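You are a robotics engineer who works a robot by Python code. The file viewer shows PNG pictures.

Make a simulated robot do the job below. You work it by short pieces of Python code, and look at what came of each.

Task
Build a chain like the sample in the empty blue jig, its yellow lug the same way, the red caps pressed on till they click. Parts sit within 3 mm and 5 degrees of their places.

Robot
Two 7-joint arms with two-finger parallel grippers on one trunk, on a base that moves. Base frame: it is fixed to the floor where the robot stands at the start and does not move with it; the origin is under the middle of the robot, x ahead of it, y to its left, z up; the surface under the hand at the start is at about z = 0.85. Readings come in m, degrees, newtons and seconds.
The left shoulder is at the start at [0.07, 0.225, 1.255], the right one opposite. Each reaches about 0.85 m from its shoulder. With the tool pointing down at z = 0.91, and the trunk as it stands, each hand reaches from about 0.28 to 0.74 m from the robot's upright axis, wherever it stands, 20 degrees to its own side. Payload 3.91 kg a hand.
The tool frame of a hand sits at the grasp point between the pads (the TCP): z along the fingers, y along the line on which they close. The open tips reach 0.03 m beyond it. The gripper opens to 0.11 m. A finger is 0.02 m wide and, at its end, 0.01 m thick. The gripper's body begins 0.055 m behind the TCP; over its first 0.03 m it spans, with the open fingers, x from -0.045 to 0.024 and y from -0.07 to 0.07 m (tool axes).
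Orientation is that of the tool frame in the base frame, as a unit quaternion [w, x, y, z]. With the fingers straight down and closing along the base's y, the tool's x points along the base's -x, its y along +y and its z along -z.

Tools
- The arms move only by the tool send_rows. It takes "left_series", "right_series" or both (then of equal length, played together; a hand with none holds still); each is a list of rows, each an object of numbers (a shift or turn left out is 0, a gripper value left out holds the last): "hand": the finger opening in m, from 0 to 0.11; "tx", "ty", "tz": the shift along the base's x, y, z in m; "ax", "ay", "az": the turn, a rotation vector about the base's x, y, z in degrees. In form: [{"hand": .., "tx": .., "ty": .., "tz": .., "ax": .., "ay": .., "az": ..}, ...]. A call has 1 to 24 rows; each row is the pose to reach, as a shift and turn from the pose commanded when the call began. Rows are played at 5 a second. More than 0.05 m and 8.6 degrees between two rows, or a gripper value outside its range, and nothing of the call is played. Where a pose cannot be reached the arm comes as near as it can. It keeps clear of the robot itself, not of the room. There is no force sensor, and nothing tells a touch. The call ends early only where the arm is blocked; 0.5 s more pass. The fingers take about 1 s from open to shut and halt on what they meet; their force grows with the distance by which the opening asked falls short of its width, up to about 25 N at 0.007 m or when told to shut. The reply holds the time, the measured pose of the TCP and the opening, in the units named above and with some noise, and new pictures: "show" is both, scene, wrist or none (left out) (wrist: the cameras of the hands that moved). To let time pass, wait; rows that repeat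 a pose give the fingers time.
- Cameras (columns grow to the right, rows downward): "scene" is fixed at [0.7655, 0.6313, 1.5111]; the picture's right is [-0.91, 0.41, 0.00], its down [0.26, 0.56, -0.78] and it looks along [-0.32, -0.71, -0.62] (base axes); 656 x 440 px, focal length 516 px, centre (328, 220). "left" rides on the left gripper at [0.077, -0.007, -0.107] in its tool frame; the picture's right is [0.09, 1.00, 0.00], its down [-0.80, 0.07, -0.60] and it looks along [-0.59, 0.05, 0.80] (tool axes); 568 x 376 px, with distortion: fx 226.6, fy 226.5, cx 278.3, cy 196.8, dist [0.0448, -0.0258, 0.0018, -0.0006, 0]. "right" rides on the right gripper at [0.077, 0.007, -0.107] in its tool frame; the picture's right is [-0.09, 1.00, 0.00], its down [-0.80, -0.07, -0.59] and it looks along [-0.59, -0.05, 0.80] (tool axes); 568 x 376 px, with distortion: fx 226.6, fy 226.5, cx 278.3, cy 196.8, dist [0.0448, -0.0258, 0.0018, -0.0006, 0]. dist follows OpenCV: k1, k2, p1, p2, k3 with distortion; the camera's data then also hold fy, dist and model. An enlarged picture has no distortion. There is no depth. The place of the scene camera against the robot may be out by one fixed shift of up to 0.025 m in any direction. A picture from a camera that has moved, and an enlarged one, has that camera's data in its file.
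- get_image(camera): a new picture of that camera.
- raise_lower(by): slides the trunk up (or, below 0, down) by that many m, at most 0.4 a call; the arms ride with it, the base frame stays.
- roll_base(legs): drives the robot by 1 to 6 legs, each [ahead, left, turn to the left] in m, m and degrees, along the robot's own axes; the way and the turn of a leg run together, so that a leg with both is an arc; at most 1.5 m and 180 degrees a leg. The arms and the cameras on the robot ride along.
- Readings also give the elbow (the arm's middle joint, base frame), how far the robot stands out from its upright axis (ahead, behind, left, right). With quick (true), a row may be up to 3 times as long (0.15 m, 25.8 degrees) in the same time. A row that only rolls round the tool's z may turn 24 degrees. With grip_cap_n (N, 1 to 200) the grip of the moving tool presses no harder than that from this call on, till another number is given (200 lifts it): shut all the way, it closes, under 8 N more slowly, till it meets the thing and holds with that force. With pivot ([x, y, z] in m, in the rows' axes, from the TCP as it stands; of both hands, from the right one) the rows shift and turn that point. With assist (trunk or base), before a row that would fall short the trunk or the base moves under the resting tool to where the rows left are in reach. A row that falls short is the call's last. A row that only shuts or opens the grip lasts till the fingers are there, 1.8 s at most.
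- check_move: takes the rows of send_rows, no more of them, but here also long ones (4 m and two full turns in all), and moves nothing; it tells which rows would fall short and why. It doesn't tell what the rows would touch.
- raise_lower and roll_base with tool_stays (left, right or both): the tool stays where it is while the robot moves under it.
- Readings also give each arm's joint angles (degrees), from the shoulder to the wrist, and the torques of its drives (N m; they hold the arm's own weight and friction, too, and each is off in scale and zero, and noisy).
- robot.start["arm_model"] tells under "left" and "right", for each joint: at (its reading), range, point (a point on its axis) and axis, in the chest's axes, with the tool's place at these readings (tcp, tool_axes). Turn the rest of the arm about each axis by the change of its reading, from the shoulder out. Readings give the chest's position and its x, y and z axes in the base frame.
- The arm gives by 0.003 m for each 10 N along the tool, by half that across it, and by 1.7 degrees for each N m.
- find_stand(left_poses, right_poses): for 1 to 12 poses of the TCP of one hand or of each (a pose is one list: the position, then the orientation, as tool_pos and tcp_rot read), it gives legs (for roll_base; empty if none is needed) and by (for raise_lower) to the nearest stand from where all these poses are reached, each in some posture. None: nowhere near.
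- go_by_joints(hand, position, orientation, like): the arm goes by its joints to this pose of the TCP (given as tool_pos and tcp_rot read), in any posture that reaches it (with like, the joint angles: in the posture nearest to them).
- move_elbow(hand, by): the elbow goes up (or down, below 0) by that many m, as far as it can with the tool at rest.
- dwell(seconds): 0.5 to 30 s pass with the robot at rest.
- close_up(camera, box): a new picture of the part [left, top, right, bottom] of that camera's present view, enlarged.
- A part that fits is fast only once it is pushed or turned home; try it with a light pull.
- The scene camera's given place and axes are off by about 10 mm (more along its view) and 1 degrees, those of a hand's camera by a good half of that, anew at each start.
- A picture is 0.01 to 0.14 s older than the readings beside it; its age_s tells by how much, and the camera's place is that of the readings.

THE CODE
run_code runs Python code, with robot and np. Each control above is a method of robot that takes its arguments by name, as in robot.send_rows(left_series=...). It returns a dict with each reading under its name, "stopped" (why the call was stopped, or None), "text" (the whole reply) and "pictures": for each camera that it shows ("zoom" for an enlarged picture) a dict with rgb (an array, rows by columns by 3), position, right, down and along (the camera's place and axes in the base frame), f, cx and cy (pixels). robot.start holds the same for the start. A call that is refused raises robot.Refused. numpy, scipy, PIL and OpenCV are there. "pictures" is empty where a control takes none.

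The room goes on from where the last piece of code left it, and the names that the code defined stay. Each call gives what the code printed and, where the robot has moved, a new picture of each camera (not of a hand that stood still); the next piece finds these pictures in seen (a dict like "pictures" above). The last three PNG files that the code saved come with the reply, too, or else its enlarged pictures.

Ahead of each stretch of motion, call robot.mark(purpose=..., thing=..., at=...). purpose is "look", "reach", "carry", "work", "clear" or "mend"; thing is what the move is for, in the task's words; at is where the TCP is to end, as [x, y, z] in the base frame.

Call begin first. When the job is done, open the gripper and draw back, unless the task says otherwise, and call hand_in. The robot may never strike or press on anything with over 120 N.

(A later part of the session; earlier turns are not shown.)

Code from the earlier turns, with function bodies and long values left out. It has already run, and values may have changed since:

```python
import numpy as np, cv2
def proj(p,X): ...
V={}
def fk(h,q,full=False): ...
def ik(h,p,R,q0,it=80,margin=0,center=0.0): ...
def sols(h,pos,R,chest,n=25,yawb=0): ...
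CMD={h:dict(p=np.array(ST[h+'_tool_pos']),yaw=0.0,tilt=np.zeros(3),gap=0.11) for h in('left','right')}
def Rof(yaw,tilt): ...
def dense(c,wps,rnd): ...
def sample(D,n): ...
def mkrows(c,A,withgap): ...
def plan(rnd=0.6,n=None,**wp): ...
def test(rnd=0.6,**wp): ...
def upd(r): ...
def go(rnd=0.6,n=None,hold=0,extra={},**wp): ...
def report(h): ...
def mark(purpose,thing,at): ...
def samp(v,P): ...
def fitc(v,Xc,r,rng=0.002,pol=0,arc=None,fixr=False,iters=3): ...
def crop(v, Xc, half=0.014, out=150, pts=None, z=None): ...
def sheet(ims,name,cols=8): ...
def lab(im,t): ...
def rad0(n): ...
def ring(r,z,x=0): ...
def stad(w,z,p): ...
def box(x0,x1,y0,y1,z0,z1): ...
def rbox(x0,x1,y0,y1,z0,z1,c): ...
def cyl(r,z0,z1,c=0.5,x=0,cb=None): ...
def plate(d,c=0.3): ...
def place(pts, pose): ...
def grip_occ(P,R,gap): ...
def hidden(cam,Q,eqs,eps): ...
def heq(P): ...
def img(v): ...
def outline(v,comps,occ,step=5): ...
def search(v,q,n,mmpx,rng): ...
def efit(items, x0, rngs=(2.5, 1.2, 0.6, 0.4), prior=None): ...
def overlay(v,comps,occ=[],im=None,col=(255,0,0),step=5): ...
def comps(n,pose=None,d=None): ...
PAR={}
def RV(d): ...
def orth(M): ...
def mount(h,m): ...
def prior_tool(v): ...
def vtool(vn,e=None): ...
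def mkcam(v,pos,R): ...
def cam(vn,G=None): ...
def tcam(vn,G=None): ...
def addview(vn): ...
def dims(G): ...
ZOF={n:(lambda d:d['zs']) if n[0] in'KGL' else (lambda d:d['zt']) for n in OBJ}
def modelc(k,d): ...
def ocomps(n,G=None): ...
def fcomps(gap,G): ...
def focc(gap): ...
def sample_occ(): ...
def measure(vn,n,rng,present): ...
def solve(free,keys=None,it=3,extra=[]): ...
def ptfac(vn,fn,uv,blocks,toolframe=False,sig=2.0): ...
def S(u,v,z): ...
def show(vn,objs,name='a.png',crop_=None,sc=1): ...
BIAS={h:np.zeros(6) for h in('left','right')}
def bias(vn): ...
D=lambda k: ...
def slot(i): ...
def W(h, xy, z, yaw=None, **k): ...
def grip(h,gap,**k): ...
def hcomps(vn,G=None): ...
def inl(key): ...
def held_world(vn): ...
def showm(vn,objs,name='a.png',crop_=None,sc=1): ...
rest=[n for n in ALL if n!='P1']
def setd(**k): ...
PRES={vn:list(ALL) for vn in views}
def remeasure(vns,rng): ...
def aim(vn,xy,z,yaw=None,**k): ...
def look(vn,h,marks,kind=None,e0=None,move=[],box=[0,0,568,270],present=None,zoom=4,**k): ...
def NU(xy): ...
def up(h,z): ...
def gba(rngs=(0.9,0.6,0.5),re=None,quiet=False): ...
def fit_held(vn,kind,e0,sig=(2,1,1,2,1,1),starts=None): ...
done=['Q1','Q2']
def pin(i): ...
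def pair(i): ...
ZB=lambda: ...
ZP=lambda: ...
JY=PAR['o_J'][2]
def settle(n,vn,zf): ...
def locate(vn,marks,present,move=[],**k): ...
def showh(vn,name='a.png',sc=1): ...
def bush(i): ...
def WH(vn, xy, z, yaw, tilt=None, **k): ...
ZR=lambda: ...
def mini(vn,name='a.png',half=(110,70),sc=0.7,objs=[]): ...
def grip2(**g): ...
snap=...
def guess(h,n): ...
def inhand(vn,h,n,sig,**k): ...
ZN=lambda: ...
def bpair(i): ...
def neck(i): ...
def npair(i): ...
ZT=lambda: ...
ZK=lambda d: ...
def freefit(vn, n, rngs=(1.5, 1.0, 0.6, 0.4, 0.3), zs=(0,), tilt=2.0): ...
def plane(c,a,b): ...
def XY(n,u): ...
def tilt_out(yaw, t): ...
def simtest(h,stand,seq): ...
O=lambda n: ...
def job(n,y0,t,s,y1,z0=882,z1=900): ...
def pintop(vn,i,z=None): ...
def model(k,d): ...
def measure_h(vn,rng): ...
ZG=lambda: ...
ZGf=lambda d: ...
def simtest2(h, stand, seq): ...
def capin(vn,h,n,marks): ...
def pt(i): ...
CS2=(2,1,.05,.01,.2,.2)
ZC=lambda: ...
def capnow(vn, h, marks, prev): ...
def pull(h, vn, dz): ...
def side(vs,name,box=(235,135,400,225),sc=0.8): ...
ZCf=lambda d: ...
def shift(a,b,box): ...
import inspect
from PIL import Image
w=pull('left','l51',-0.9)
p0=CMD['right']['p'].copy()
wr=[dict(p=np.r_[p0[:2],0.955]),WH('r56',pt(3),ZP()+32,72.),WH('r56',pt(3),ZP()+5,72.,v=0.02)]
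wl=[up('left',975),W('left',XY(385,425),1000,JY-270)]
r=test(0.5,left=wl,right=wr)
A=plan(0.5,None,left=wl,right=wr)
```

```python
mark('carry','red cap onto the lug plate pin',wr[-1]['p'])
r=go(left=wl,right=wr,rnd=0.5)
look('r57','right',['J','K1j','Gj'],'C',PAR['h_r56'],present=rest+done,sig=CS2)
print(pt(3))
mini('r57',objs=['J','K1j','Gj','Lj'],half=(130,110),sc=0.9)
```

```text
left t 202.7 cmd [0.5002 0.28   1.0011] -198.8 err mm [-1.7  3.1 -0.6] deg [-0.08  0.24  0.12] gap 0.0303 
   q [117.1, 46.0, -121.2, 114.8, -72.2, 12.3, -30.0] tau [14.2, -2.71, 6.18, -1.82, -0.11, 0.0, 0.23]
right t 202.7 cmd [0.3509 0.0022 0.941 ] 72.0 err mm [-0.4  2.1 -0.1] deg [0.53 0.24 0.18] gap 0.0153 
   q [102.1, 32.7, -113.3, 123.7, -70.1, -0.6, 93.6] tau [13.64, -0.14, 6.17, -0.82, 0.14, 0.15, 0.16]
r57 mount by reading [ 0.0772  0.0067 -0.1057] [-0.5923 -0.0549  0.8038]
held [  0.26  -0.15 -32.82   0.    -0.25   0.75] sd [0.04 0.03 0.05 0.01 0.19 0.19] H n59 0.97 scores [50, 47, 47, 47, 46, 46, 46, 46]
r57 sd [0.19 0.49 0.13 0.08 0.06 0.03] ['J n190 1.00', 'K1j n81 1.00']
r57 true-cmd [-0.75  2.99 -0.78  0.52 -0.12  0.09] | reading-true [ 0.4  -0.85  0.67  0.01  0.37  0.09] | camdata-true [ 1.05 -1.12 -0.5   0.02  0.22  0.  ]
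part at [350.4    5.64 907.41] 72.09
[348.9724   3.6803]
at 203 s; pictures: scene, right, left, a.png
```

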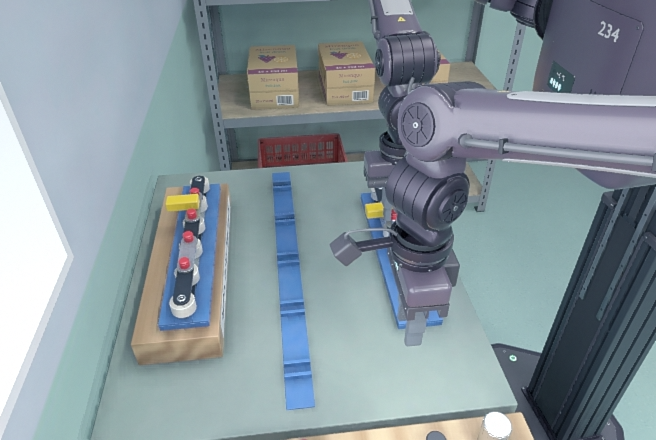

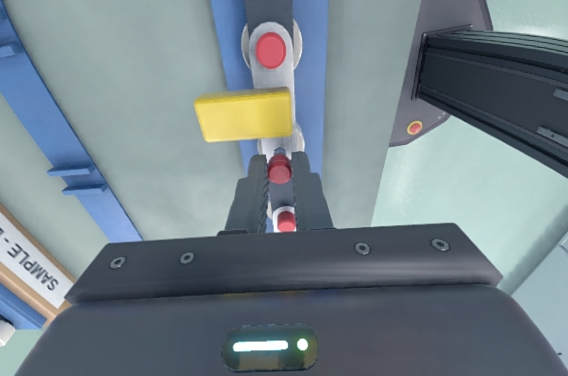

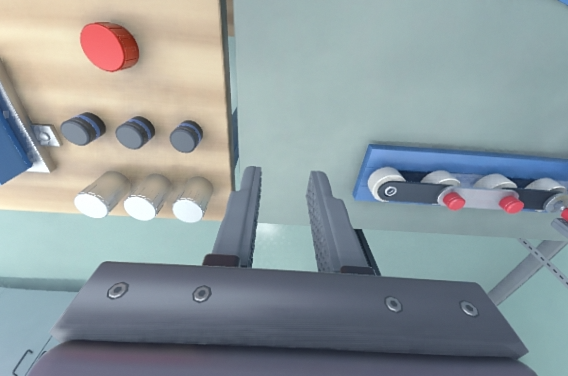

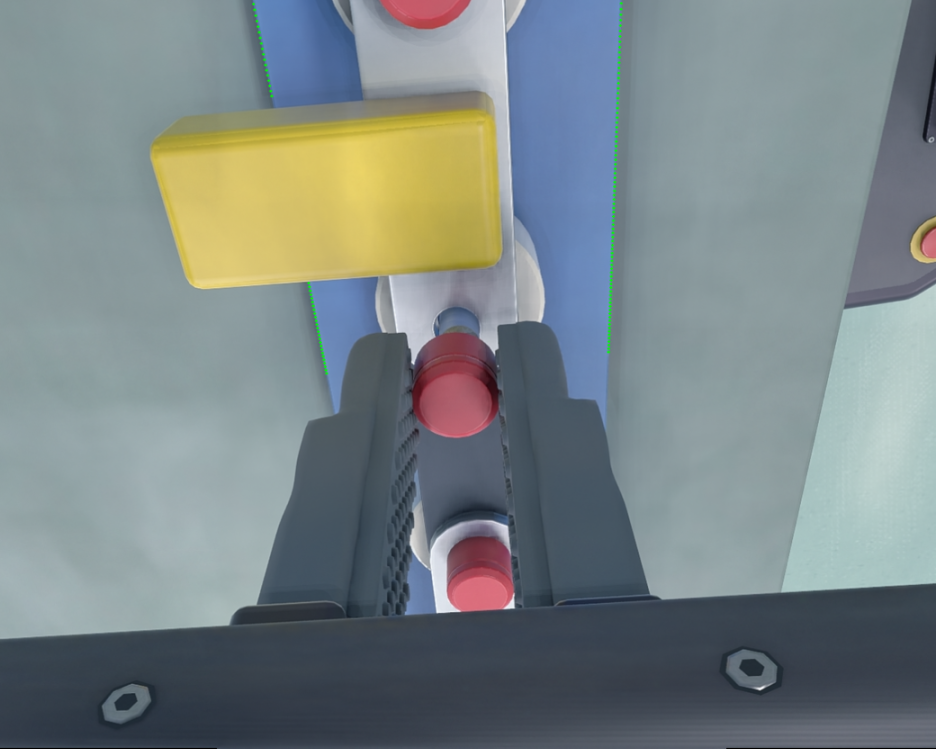

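```python
PRES['r57']=rest+done
for mk,mv in((['J','K1j','C2j'],[]),(['J','K1j','C3j'],[]),(['J','K1j','C2j','C3j'],[])):
    b=locate('r57',mk,PRES['r57'],mv); print(mk,held_world('r57')[0].round(2))
print(PAR['o_Lj'],(pt(2)+pt(3))/2)
showm('r57',['J','K1j','C2j','C3j','Lj','Gj'],'a.png',[740,40,1400,960],1.2)
```

```text
r57 sd [0.07 0.06 0.13 0.08 0.05 0.03] ['J n188 1.00', 'K1j n85 1.00', 'C2j n84 1.00']
r57 true-cmd [-1.31  2.31 -0.98  0.42 -0.28  0.17] | reading-true [ 0.96 -0.17  0.86  0.11  0.52  0.02] | camdata-true [ 1.61 -0.44 -0.31  0.13  0.37 -0.07]
['J', 'K1j', 'C2j'] [349.93   4.91 907.22]
r57 sd [0.1  0.22 0.14 0.09 0.06 0.02] ['J n189 0.94', 'K1j n83 0.99', 'C3j n16 0.94']
r57 true-cmd [-0.49  2.17 -0.66  0.55  0.1  -0.13] | reading-true [ 0.14 -0.03  0.55 -0.02  0.15  0.31] | camdata-true [ 0.79 -0.3  -0.62 -0.01  0.    0.23]
['J', 'K1j', 'C3j'] [350.54   4.84 907.53]
r57 sd [0.06 0.05 0.07 0.05 0.04 0.03] ['J n189 1.00', 'K1j n84 1.00', 'C2j n84 1.00', 'C3j n15 0.40']
r57 true-cmd [-1.18  2.18 -0.73  0.54 -0.26  0.08] | reading-true [ 0.83 -0.04  0.62 -0.01  0.5   0.11] | camdata-true [ 1.48 -0.31 -0.56  0.01  0.35  0.02]
['J', 'K1j', 'C2j', 'C3j'] [350.05   4.85 907.47]
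[339.6837 -26.5268  71.6357] [338.9928 -26.4393]
at 203 s; pictures: a.png
```

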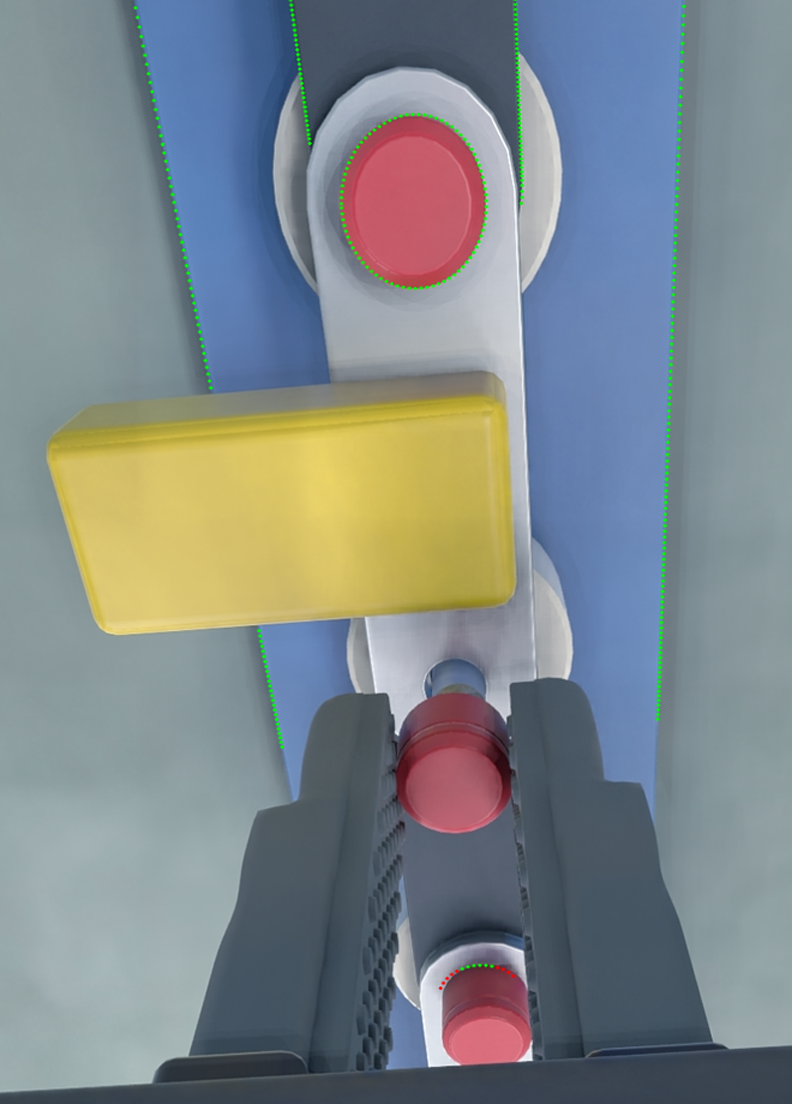

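```python
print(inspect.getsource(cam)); 
print([ (k,round(float(v),2)) for k,v in dims(PAR).items()][:80] if isinstance(dims(PAR),dict) else dims(PAR))
v=cam('r57'); print({k:(x if k!='rgb' else x.shape) for k,x in v.items() if k in('position','right','down','along','f','cx','cy','rgb')})
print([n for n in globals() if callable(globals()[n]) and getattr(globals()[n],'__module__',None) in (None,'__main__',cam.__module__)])
Image.fromarray(V['r57']['rgb'][540:760,1020:1220]).resize((1000,1100),Image.LANCZOS).save('a.png')
```

```text
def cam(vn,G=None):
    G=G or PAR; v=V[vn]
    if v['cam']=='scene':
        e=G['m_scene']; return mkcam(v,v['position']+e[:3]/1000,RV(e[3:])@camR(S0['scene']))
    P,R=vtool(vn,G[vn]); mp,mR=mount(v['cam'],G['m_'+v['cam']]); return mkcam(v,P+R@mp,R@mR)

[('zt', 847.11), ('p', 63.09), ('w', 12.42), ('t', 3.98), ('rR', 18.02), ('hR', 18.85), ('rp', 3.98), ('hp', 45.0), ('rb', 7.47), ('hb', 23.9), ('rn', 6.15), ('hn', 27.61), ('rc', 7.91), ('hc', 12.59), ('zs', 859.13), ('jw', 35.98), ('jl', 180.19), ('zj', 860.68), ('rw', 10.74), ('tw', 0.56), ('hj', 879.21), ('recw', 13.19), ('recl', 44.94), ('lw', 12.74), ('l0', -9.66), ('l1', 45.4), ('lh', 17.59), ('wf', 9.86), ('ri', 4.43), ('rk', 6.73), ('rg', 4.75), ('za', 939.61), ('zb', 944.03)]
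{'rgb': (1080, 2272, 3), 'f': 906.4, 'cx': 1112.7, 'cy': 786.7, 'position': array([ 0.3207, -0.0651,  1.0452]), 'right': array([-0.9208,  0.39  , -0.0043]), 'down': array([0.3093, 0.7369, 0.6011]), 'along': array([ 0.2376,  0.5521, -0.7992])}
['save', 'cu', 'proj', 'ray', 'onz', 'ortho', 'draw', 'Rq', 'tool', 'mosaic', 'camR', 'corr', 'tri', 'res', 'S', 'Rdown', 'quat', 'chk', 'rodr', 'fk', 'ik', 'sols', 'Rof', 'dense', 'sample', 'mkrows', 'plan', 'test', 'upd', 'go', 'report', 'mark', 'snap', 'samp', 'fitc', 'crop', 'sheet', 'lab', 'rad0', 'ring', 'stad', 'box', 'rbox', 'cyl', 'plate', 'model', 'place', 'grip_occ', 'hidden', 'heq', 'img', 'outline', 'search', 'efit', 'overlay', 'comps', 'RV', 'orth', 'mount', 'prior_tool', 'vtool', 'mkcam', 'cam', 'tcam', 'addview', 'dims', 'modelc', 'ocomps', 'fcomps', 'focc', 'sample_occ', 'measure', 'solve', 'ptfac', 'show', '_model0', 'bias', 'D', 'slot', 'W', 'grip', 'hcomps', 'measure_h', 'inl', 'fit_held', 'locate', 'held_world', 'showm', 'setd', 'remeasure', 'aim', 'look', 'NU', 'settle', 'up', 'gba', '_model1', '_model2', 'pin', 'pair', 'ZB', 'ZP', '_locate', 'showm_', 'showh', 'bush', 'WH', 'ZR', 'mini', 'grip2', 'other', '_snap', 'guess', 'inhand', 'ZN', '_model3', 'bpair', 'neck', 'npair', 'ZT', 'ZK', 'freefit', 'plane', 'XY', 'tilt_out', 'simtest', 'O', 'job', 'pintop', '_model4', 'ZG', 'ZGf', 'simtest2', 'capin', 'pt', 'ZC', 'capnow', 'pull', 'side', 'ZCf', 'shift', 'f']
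at 203 s; pictures: a.png
```

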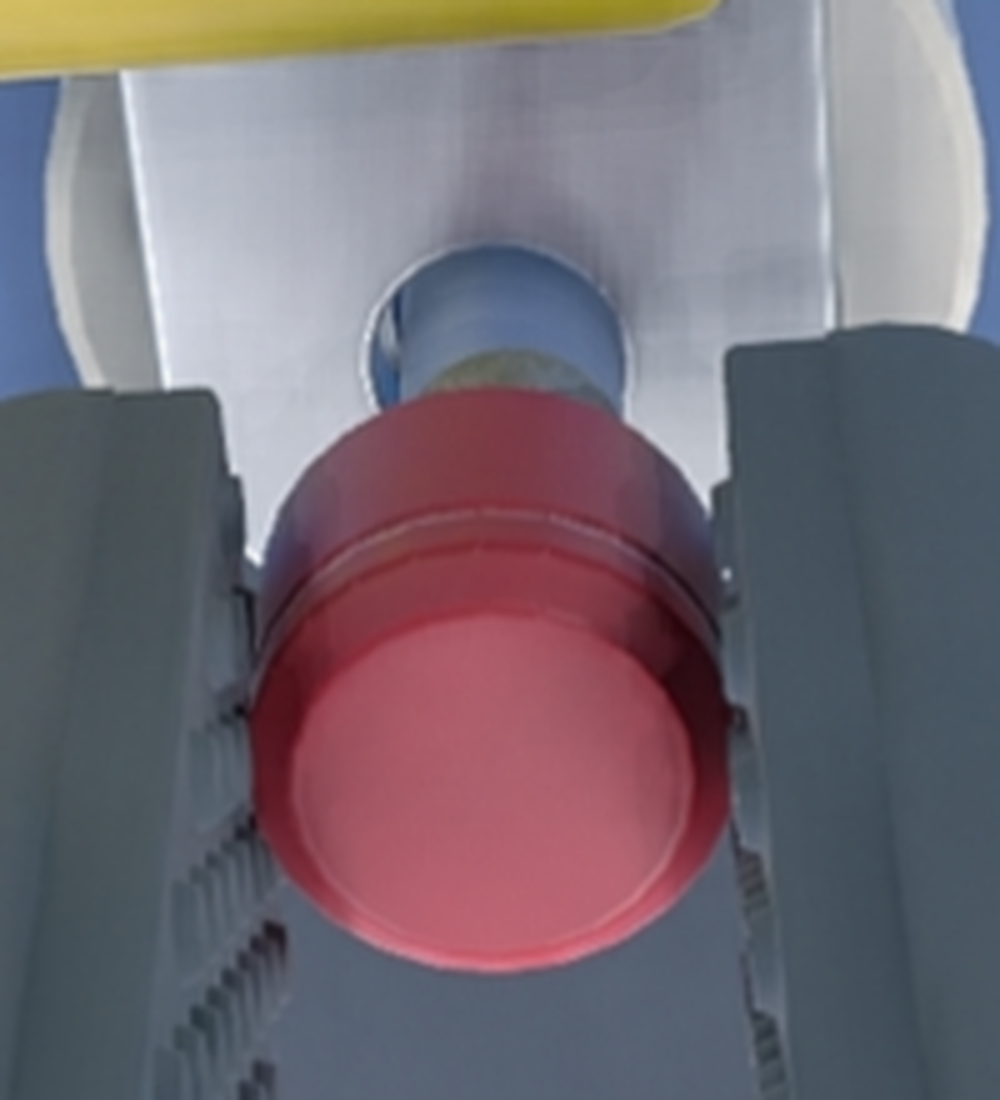

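```python
b=locate('r57',['J','K1j','C2j'],PRES['r57'],[])
ims=[]
for vn,i in(('r49',2),('r57',3)):
    v=cam(vn); im=np.ascontiguousarray(cv2.resize(V[vn]['rgb'][570:680,1060:1190],None,fx=6,fy=6,interpolation=cv2.INTER_LANCZOS4))
    for z,col in((ZP()-2.5,(0,255,0)),(893.1,(255,255,0))):
        for a in np.radians(np.arange(0,360,10)):
            q=np.array(proj(v,np.r_[pt(i)+3.98*np.array([np.cos(a),np.sin(a)]),z]/1000)).ravel()
            cv2.circle(im,(int((q[0]+.5-1060)*6),int((q[1]+.5-570)*6)),2,col,-1)
    ims.append(im); print(vn,held_world(vn)[0].round(2),pt(i).round(2))
Image.fromarray(np.hstack(ims)).save('a.png')
```

```text
r57 sd [0.07 0.06 0.13 0.08 0.05 0.03] ['J n188 1.00', 'K1j n85 1.00', 'C2j n84 1.00']
r57 true-cmd [-1.31  2.31 -0.97  0.42 -0.28  0.17] | reading-true [ 0.96 -0.17  0.86  0.11  0.52  0.02] | camdata-true [ 1.61 -0.44 -0.31  0.13  0.37 -0.07]
r49 [327.6  -55.8  906.39] [329.01 -56.56]
r57 [349.93   4.91 907.22] [348.97   3.68]
at 203 s; pictures: a.png
```

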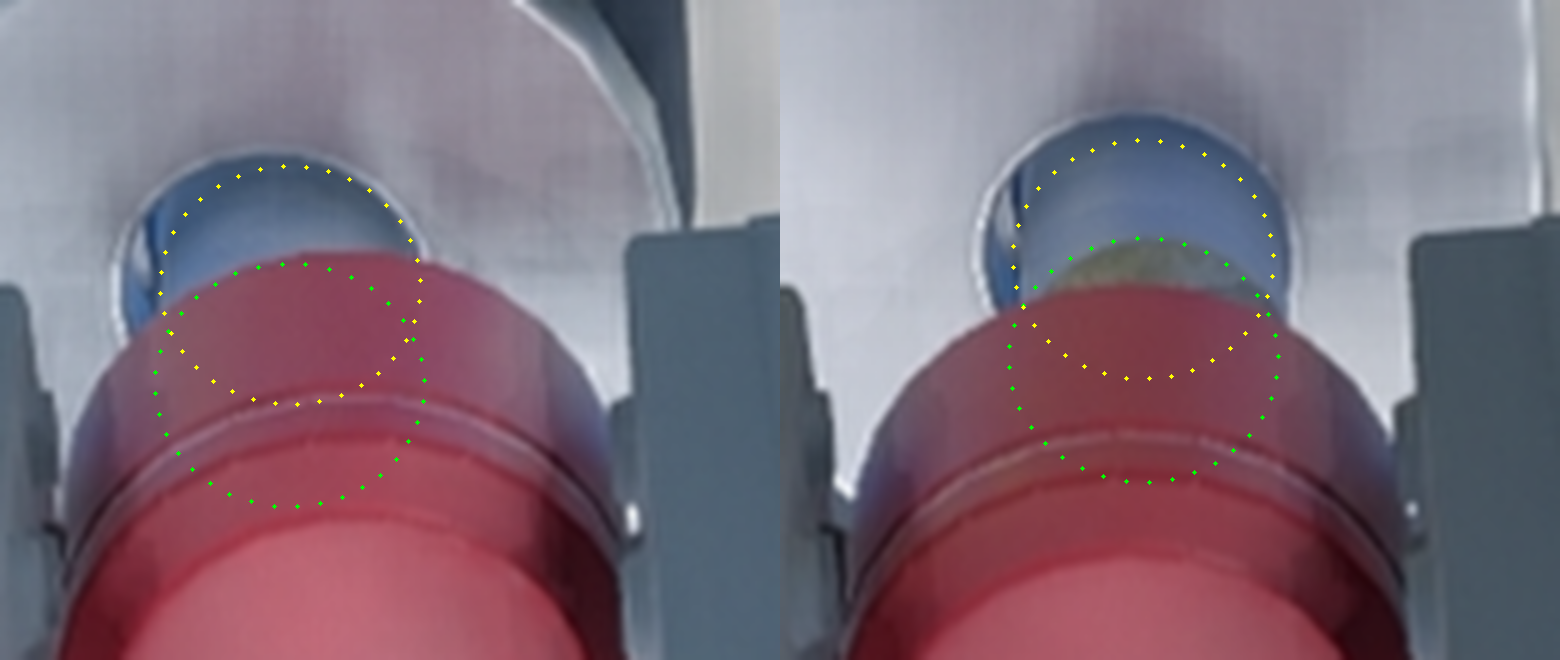

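```python
BIAS['right']=b
tgt=pt(3)+0.27*np.array([-0.92,0.39])
w1=aim('r57',tgt,903.8,v=0.006); w2=aim('r57',tgt,900.0,v=0.004)
mark('carry','red cap onto the lug plate pin',w2['p'])
r=go(right=[w1,w2],rnd=0.2)
look('r58','right',['J','K1j','C2j'],'C',PAR['h_r57'],present=rest+done,sig=CS2)
print(tgt); showm('r58',['J','K1j','C2j'],'a.png',[800,40,1350,800],1.0)
```

```text
aim: shift [-1.2  -1.12 -3.42] turn 0 part tilt [-0.29  0.37]
aim: shift [-1.2  -1.12 -7.22] turn 0 part tilt [-0.29  0.37]
right t 203.6 cmd [0.3497 0.001  0.9338] 72.0 err mm [-1.4  1.1 -0.9] deg [0.41 0.02 0.18] gap 0.0153 
   q [101.2, 32.8, -114.0, 123.6, -69.5, -1.8, 93.3] tau [14.01, -1.02, 6.24, -0.74, 0.07, 0.22, 0.14]
r58 mount by reading [ 0.0757  0.006  -0.1074] [-0.5923 -0.0501  0.8042]
held [  0.24  -0.15 -32.8    0.    -0.22   0.83] sd [0.04 0.03 0.05 0.01 0.19 0.19] H n59 0.97 scores [47, 47, 47, 47, 47, 47, 47, 47]
r58 sd [0.06 0.06 0.14 0.08 0.05 0.04] ['J n193 0.94', 'K1j n94 1.00', 'C2j n87 0.98']
r58 true-cmd [-2.01  2.5  -1.07  0.37 -0.27  0.18] | reading-true [ 0.66 -1.44  0.18  0.04  0.28  0.01] | camdata-true [ 1.83 -0.34  0.64  0.15  0.44 -0.05]
part at [348.01   3.93 899.93] 72.17
[348.724    3.7856]
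at 204 s; pictures: scene, right, a.png
```

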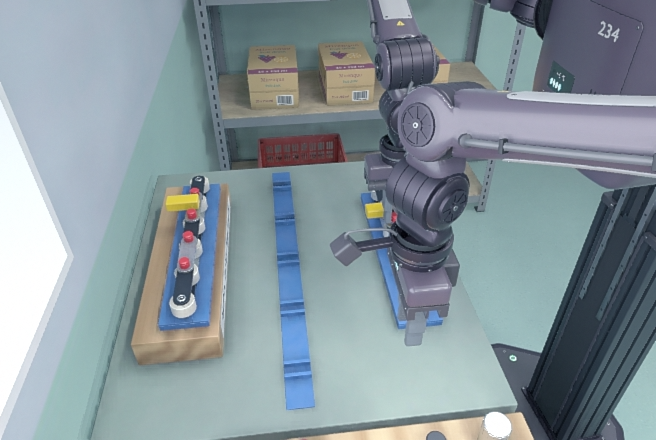

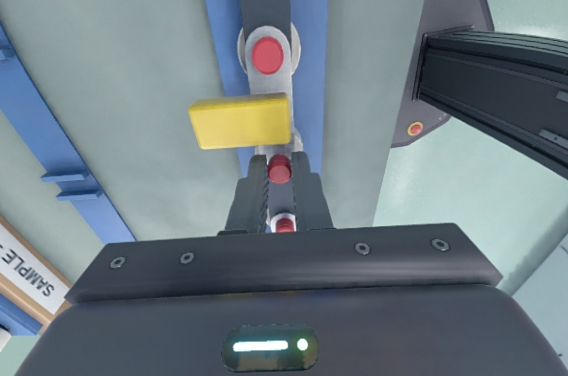

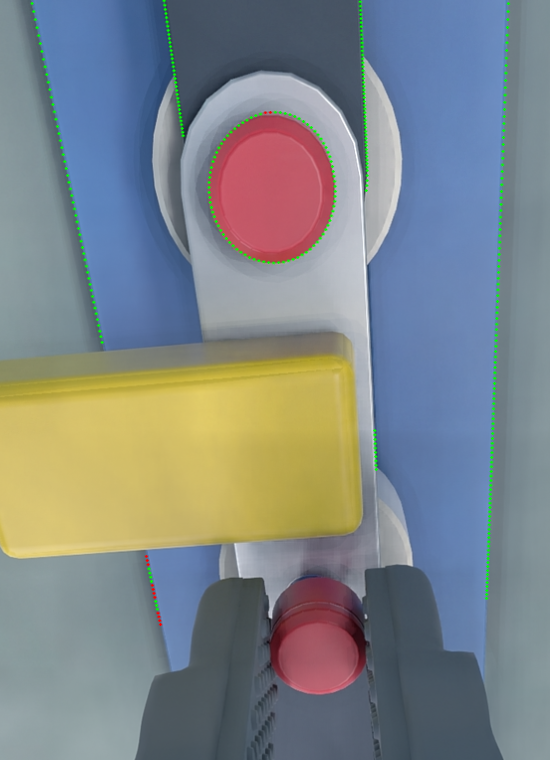

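```python
tg=tgt+np.array([-0.05,0])
w1=aim('r58',tg,898.5,v=0.003); w=aim('r58',tg,ZC()-5.3,v=0.003)
mark('work','press the red cap till it clicks',w['p'])
r=go(right=[w1,w],rnd=0.2)
c=capnow('r59','right',['J','K1j','C2j'],'r58'); showm('r59',['J','K1j','C2j'],'a.png',[800,40,1350,800],1.0)
```

```text
aim: shift [ 0.66 -0.15 -1.43] turn 0 part tilt [-0.22  0.49]
aim: shift [  0.66  -0.15 -11.67] turn 0 part tilt [-0.22  0.49]
right t 205.0 cmd [0.3503 0.0009 0.9221] 72.0 err mm [-1.4  1.1  5.7] deg [ 0.32 -0.05  0.02] gap 0.0153 
   q [100.8, 32.2, -115.4, 122.7, -68.2, -2.7, 92.8] tau [11.13, -1.29, 3.56, -1.23, 0.39, 0.14, 0.09]
r59 mount by reading [ 0.0766  0.0061 -0.1068] [-0.5928 -0.0492  0.8038]
held [  0.11  -0.14 -32.59   0.    -0.2    0.92] sd [0.07 0.04 0.14 0.01 0.26 0.3 ] H n59 0.97 scores [43, 42, 42, 27]
r59 sd [0.06 0.05 0.13 0.08 0.05 0.04] ['J n179 0.97', 'K1j n98 1.00', 'C2j n91 0.97']
r59 true-cmd [-2.17  2.2   4.09  0.27 -0.4   0.14] | reading-true [ 0.76 -1.09  1.59  0.05  0.35 -0.12] | camdata-true [ 1.37 -0.74  1.52  0.16  0.44 -0.01]
cap at [348.54   3.31 893.62] home 893.56
at 205 s; pictures: scene, right, a.png
```

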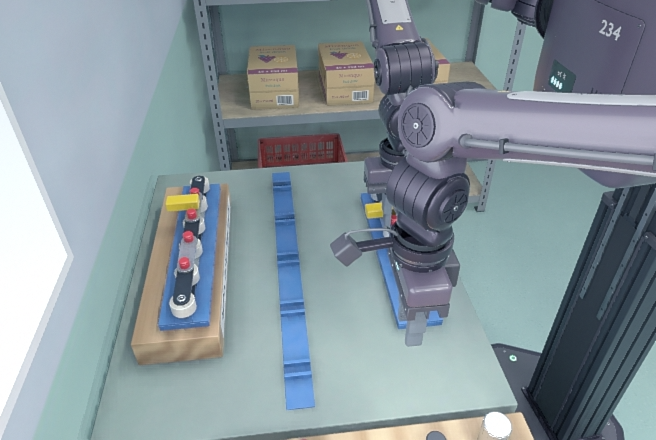

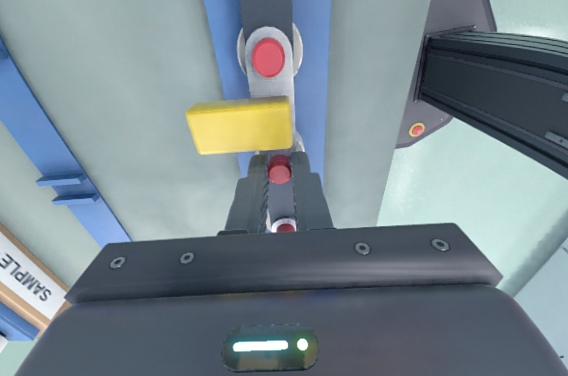

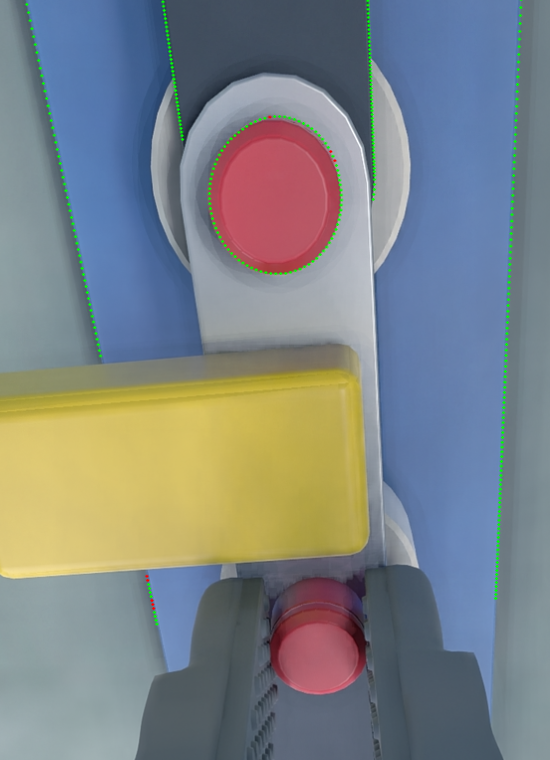

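```python
w=pull('right','r58',3.0)
mark('work','check the red cap with a light pull',w['p'])
r=go(right=[w])
snap('r60','right',[0,0,568,270],4); fit_held('r60','C',PAR['h_r59'],(0.08,0.5,3,.01,.3,.3),starts=[(0,z) for z in(0,-0.7,-1.5)])
b=locate('r60',['J'],rest+done); print('cap',held_world('r60')[0].round(2))
print('lug',shift('r59','r60',(180,90,300,160)),'cap2',shift('r59','r60',(245,30,295,85)),'cap4',shift('r59','r60',(272,212,297,232)),'rack',shift('r59','r60',(30,160,120,220)),'base',shift('r59','r60',(395,110,440,150)))
side(['r59','r60'],'a.png',(180,10,340,240),0.9)
```

```text
aim: shift [ 0.    0.   -3.37] turn 0 part tilt [-0.22  0.49]
right t 206.0 cmd [0.3503 0.0009 0.9304] 72.0 err mm [-1.1  2.2 -1. ] deg [0.35 0.11 0.27] gap 0.0153 
   q [100.9, 32.5, -115.2, 123.3, -68.4, -2.7, 93.0] tau [15.08, 0.06, 7.36, -0.41, -0.12, 0.48, 0.1]
r60 mount by reading [ 0.0787  0.0073 -0.1041] [-0.5949 -0.0534  0.802 ]
held [  0.    -0.14 -32.42   0.    -0.17   1.  ] sd [0.07 0.04 0.14 0.01 0.26 0.3 ] H n59 0.98 scores [45, 45, 44]
r60 sd [0.4  1.14 0.13 0.09 0.1  0.04] ['J n179 1.00']
r60 true-cmd [-2.22  1.9  -3.31  0.56  0.04  0.14] | reading-true [ 1.11  0.3   2.29 -0.21  0.07  0.14] | camdata-true [ 0.63 -0.88 -0.3   0.01 -0.02  0.02]
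cap [348.2    3.07 894.69]
lug (array([0.2 , 1.29], dtype=float32), 0.988) cap2 (array([-0.28,  1.14], dtype=float32), 0.981) cap4 (array([-1.77,  0.15], dtype=float32), 0.973) rack (array([-0.83, -0.66], dtype=float32), 0.998) base (array([-2.74, -0.74], dtype=float32), 0.996)
at 206 s; pictures: scene, a.png
```

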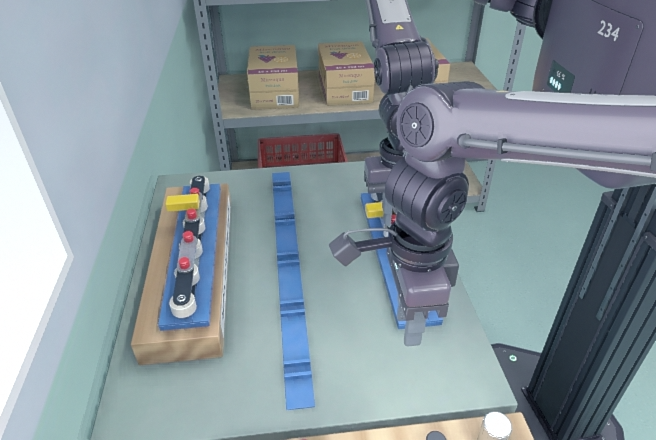

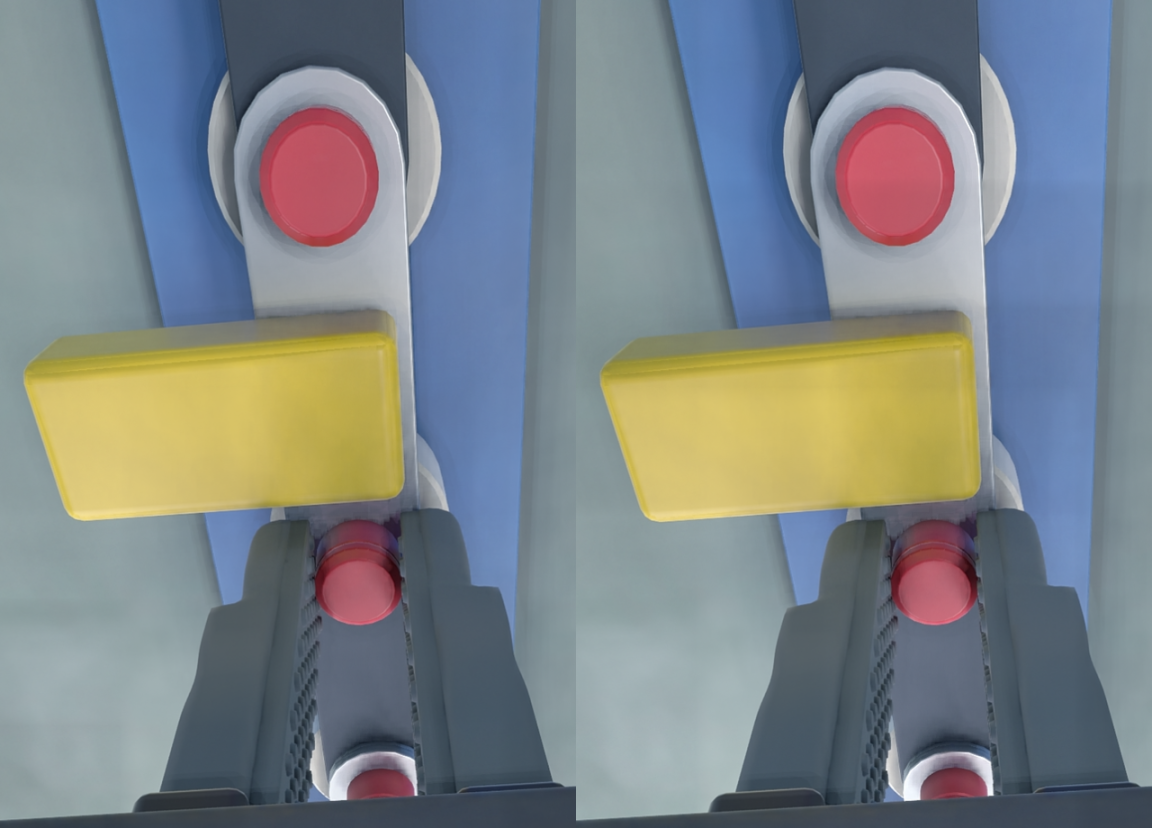

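```python
w=pull('right','r58',-0.8)
mark('work','set the chain back after the pull',w['p'])
r=go(right=[w])
c=capnow('r61','right',['J','K1j','C2j'],'r60')
wr=[up('right',985),W('right',XY(285,10),1010,10.)]
r=test(0.5,right=wr)
if 'every row' in r['text']:
    mark('clear','red cap on the lug plate',wr[-1]['p'])
    grip('right',0.030)
    PAR['o_C1j']=np.array([*pt(3),0.]); ZOF['C1j']=ZCf; done.append('C1j')
    r=go(right=wr,rnd=0.5)
Image.new('RGB',(8,8)).save('s.png')
```

```text
aim: shift [ 0.    0.   -7.17] turn 0 part tilt [-0.22  0.49]
right t 206.5 cmd [0.3503 0.0009 0.9266] 72.0 err mm [-1.8  0.7 -0. ] deg [0.44 0.18 0.18] gap 0.0153 
   q [100.7, 32.2, -115.3, 122.9, -68.4, -2.8, 93.0] tau [12.85, -1.22, 5.78, -1.11, 0.34, 0.18, 0.06]
r61 mount by reading [ 0.0754  0.0079 -0.1068] [-0.5907 -0.0553  0.805 ]
held [ -0.08  -0.13 -32.29   0.    -0.12   1.04] sd [0.07 0.04 0.14 0.01 0.26 0.3 ] H n59 0.98 scores [47, 46, 46, 29]
r61 sd [0.06 0.05 0.13 0.08 0.05 0.04] ['J n179 0.97', 'K1j n98 0.99', 'C2j n91 0.96']
r61 true-cmd [-2.1   2.17 -0.32  0.46  0.12  0.17] | reading-true [ 0.29 -1.46  0.3  -0.02  0.06  0.01] | camdata-true [ 0.25  0.09  0.1  -0.13 -0.12 -0.02]
cap at [348.25   3.2  894.02] home 893.56
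11 rows: every row is in reach
right grip -> 0.0302 t 207.4 None
right t 210.2 cmd [ 0.2759 -0.082   1.0111] 9.8 err mm [-0.7  1.6  0.5] deg [ 0.35 -0.08 -0.07] gap 0.0302 
   q [119.3, 59.3, -116.1, 144.1, -77.6, 8.0, 149.6] tau [9.68, -3.56, 4.96, -2.38, 0.06, 0.3, 0.07]
at 210 s; pictures: scene, right, s.png
```

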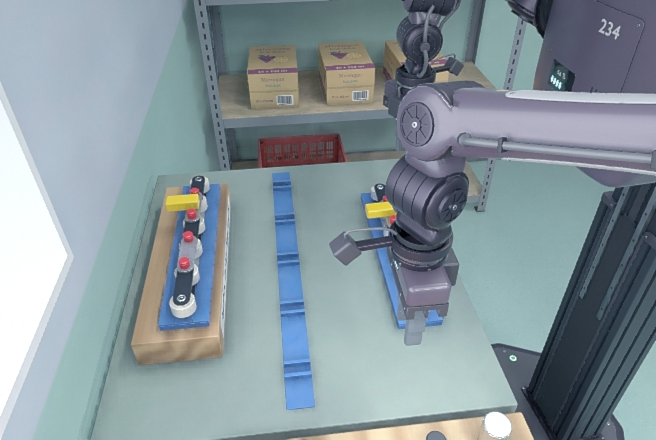

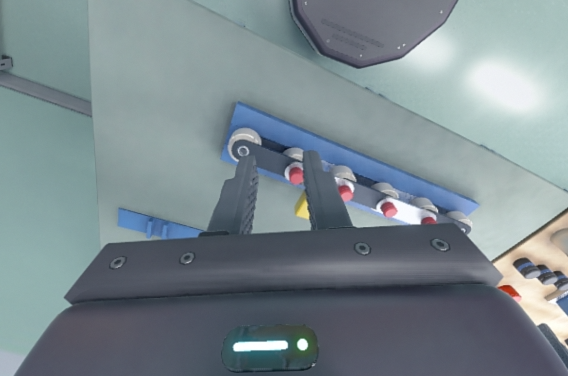

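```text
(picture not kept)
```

```python
snap('r62','right',[200,80,500,260],6); snap('l55','left',[340,130,568,240],6)
Image.fromarray(V['r62']['rgb']).save('a.png'); Image.fromarray(V['l55']['rgb']).save('b.png')
snap('s_end','scene',[120,160,260,340],5)
Image.fromarray(V['s_end']['rgb']).save('c.png')
```

```text
r62 mount by reading [ 0.0775  0.0059 -0.1063] [-0.5923 -0.0521  0.8041]
l55 mount by reading [ 0.0771 -0.009  -0.1071] [-0.5931  0.05    0.8036]
at 210 s; pictures: a.png, b.png, c.png
```

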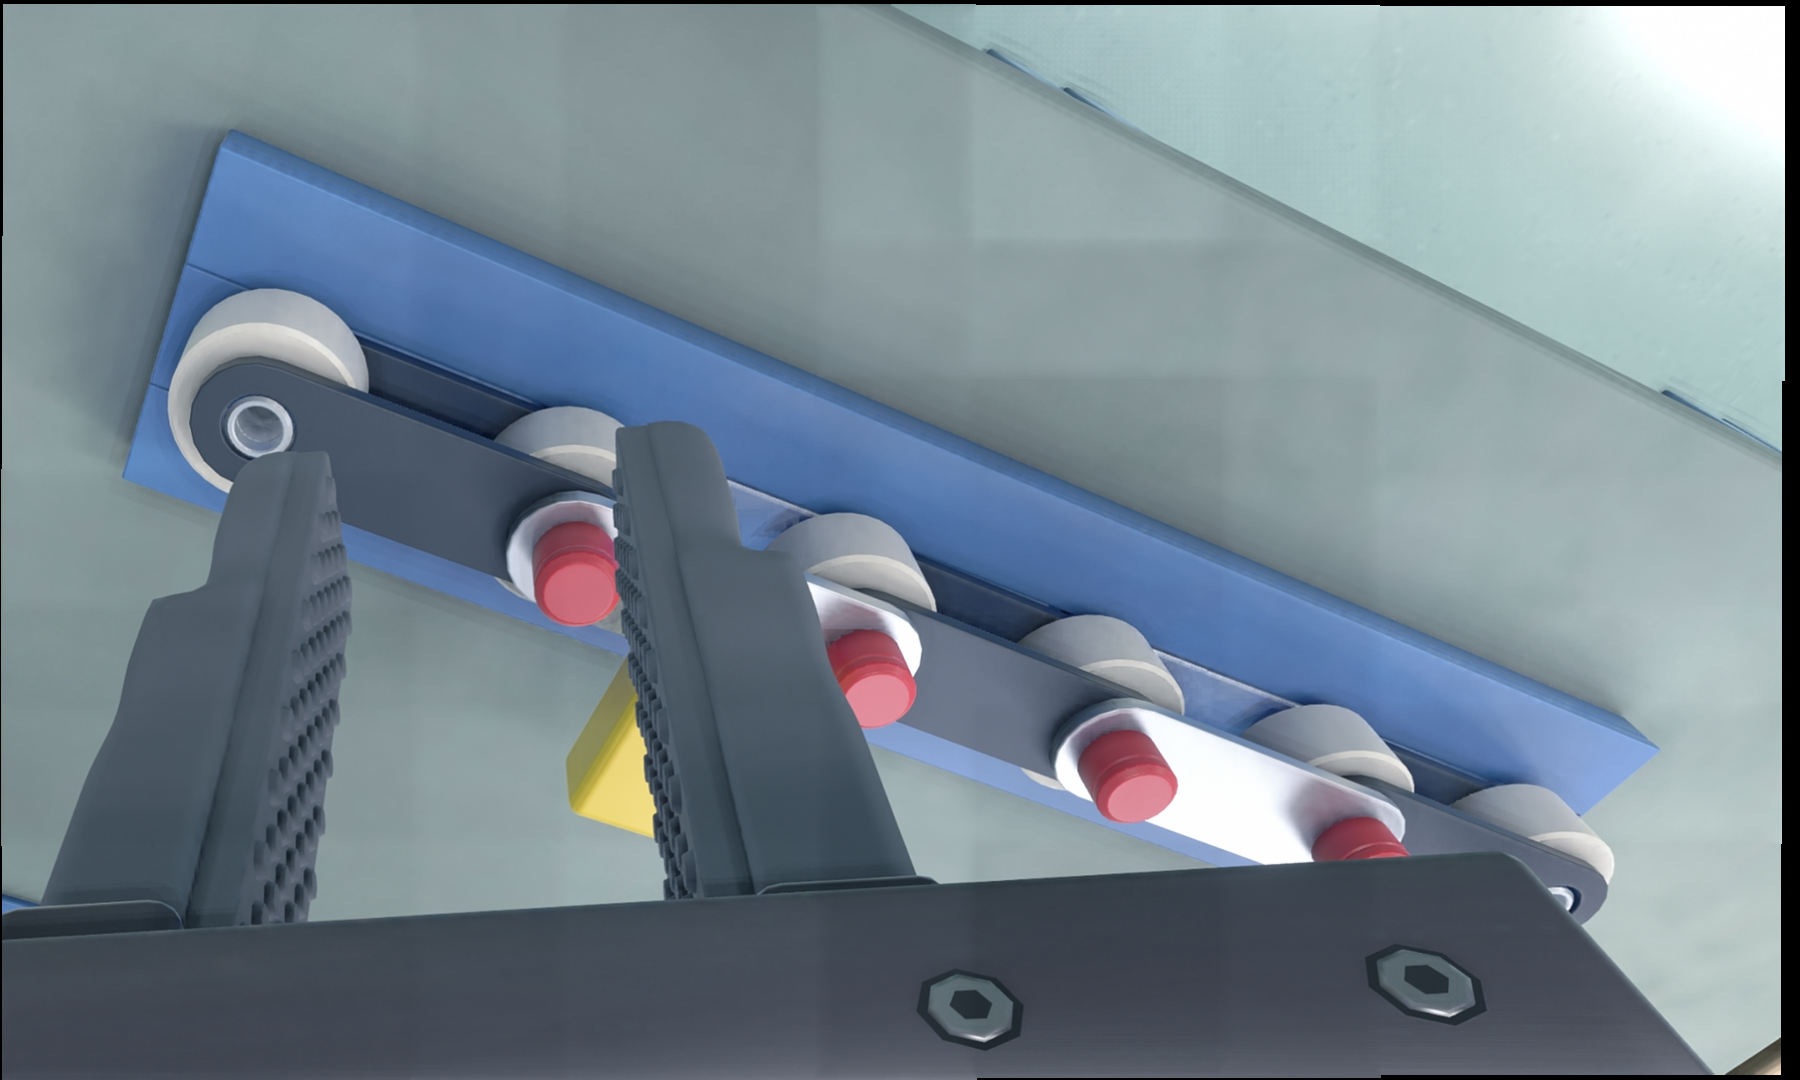

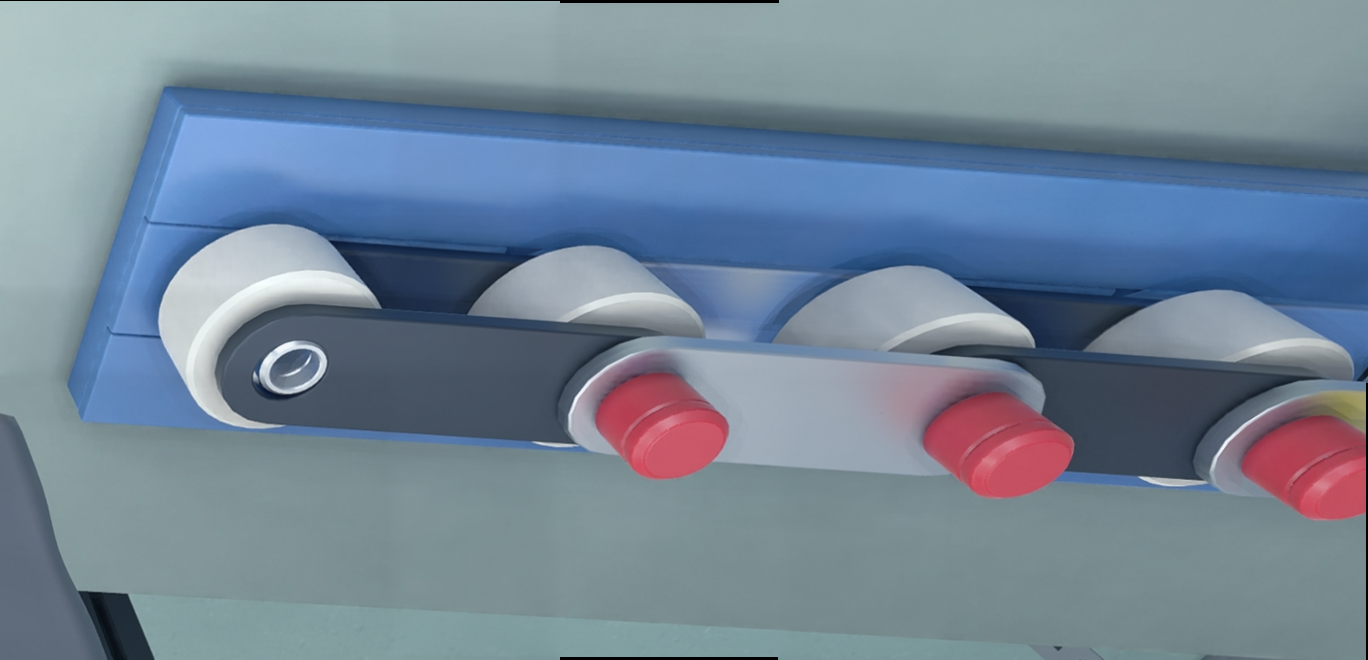

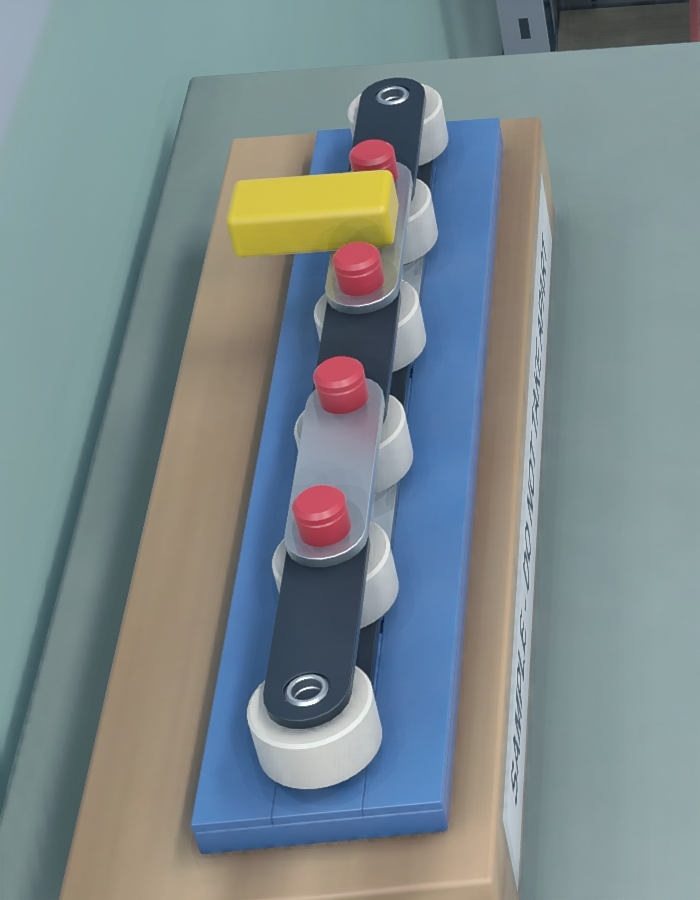

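```python
for vn in('r62','l55'):
    if vn not in PAR: addview(vn)
    PRES[vn]=rest+done
b=locate('r62',['J'],rest+done); b=locate('l55',['J'],rest+done)
objs=[n for n in done if n[0] in'KGC']+['J']
print({n:PAR['o_'+n].round(1) for n in done})
showm('r62',objs,'a.png',[100,100,1700,950],1.0); showm('l55',objs,'b.png',[0,50,1368,560],1.0)
for vn,ns in(('r62',['K1j','K2j','Gj','C2j','C1j','C3j']),('l55',['K3j','K2j','Gj','C4j','C3j','C1j'])):
    for n in ns:
        try: print(vn,end=' '); freefit(vn,n)
        except Exception as e: print(n,'fail',e)
```

```text
r62 sd [0.25 0.24 0.3  0.08 0.1  0.03] ['J n491 0.93']
r62 true-cmd [-2.15  1.14 -0.1   0.39 -0.09 -0.21] | reading-true [ 1.45  0.42  0.64 -0.04  0.01  0.14] | camdata-true [ 1.27 -0.75 -0.05  0.05 -0.03  0.03]
l55 sd [0.22 0.24 0.38 0.07 0.09 0.04] ['J n517 0.87']
l55 true-cmd [-1.11  2.47 -0.27 -0.03  0.27  0.03] | reading-true [-1.06 -1.86  0.21 -0.05 -0.03  0.09] | camdata-true [-0.41  0.3   0.43  0.06  0.04 -0.01]
{'Q1': array([ 339. ,  -26.4, -108.2]), 'Q2': array([ 378.5,   93.5, -107.4]), 'B1j': array([318.9, -86.6,  71.7]), 'B2j': array([397.7, 153.5,  71.2]), 'RCj': array([328.7, -57.1,  71.9]), 'RBj': array([ 309.1, -116.1,   72.2]), 'RDj': array([387.3, 123.9,   0. ]), 'RAj': array([408. , 183.6, -18.1]), 'K1j': array([319.1, -86.5,  72. ]), 'K3j': array([397.5, 154.2,  71.5]), 'B3j': array([ 358.8,   33.9, -108.2]), 'RFj': array([349. ,   4.3,  71.8]), 'REj': array([ 369.5,   64. , -107.9]), 'K2j': array([359.5,  33.3,  71.3]), 'Lj': array([339.7, -26.5,  71.6]), 'Gj': array([378.5,  93.3,  72.6]), 'C4j': array([387.9, 123.7,   0. ]), 'C2j': array([329. , -56.6,   0. ]), 'C3j': array([369.1,  63.4,   0. ]), 'C1j': array([349. ,   3.7,   0. ])}
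r62 held [  43.23  -14.35 -126.     62.53   -0.72   -0.65] sd [0.2  0.1  0.43 0.36 0.62 0.64] H n268 0.79 scores [183, 180, 180]
K1j at [318.96 -86.88 884.99] 72.14 tilt [-0.86  0.21] seat 885.15
r62 held [ 102.77   98.1  -127.21   61.35   -1.24    0.39] sd [0.85 0.44 1.09 0.19 0.26 0.85] H n214 0.71 scores [123, 79, 71]
K2j at [358.89  33.94 884.67] 70.97 tilt [0.08 0.89] seat 885.15
r62 held [ 131.47  153.34 -123.     62.21    0.15   -0.11] sd [0.76 0.54 0.97 0.35 0.84 0.86] H n105 0.81 scores [73, 48, 24]
Gj at [377.95  93.17 889.32] 71.82 tilt [-0.17 -0.56] seat 889.13
r62 held [  56.32   13.25 -115.1    -9.62   -0.83   -0.11] sd [0.32 0.05 0.69 0.01 0.42 1.46] H n62 1.00 scores [58, 58, 57]
C2j at [327.24 -57.56 896.11] -0.0 tilt [-0.34  0.4 ] seat 893.56
r62 held [  84.68   68.34 -114.94   -9.62   -0.76    0.69] sd [0.67 0.32 0.88 0.01 0.67 1.29] H n38 0.95 scores [34, 30, 30]
C1j at [346.01   1.5  896.7 ] -0.0 tilt [0.46 0.47] seat 893.56
r62 held [ 116.29  124.66 -117.9    -9.62   -0.08    0.1 ] sd [0.7  0.43 0.91 0.01 0.84 1.09] H n39 0.97 scores [35, 35, 35]
C3j at [367.76  62.32 894.19] 0.0 tilt [-0.01 -0.3 ] seat 893.56
l55 held [  55.17  154.58 -116.96  -90.27   -0.93   -0.9 ] sd [0.49 0.57 0.75 0.23 0.32 0.47] H n336 0.80 scores [221, 220, 216]
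K3j at [396.61 153.73 884.39] 70.98 tilt [ 0.83 -1.15] seat 885.15
l55 held [  52.23  280.17 -115.66  -90.07   -0.65   -0.76] sd [0.49 1.08 0.77 0.13 0.19 0.49] H n227 0.78 scores [129, 121, 35]
K2j at [359.06  33.85 885.93] 71.19 tilt [ 0.79 -0.83] seat 885.15
l55 held [  52.78  216.94 -111.2   -90.28   -0.99    0.57] sd [0.53 0.88 0.82 0.19 0.24 0.49] H n285 0.71 scores [161, 153, 74]
Gj at [378.87  93.91 890.27] 70.99 tilt [-0.58 -0.73] seat 889.13
l55 held [  53.14  185.89 -106.39 -161.27    0.37    0.04] sd [0.27 0.39 0.35 0.01 0.91 0.7 ] H n92 0.99 scores [79, 60, 55]
C4j at [388.52 123.43 895.02] -0.0 tilt [0.35 0.39] seat 893.56
l55 held [  52.13  248.64 -106.38 -161.27    0.35   -0.46] sd [0.27 0.53 0.36 0.01 0.76 0.51] H n98 1.00 scores [74, 64, 57]
C3j at [369.34  63.68 895.15] -0.0 tilt [0.82 0.21] seat 893.56
l55 held [  51.98  311.6  -106.46 -161.27    4.94   -1.81] sd [0.33 0.79 0.49 0.01 0.97 0.53] H n66 0.88 scores [42, 41, 20]
C1j at [349.25   4.   895.19] -0.12 tilt [3.57 4.12] seat 893.56
at 210 s; pictures: a.png, b.png
```

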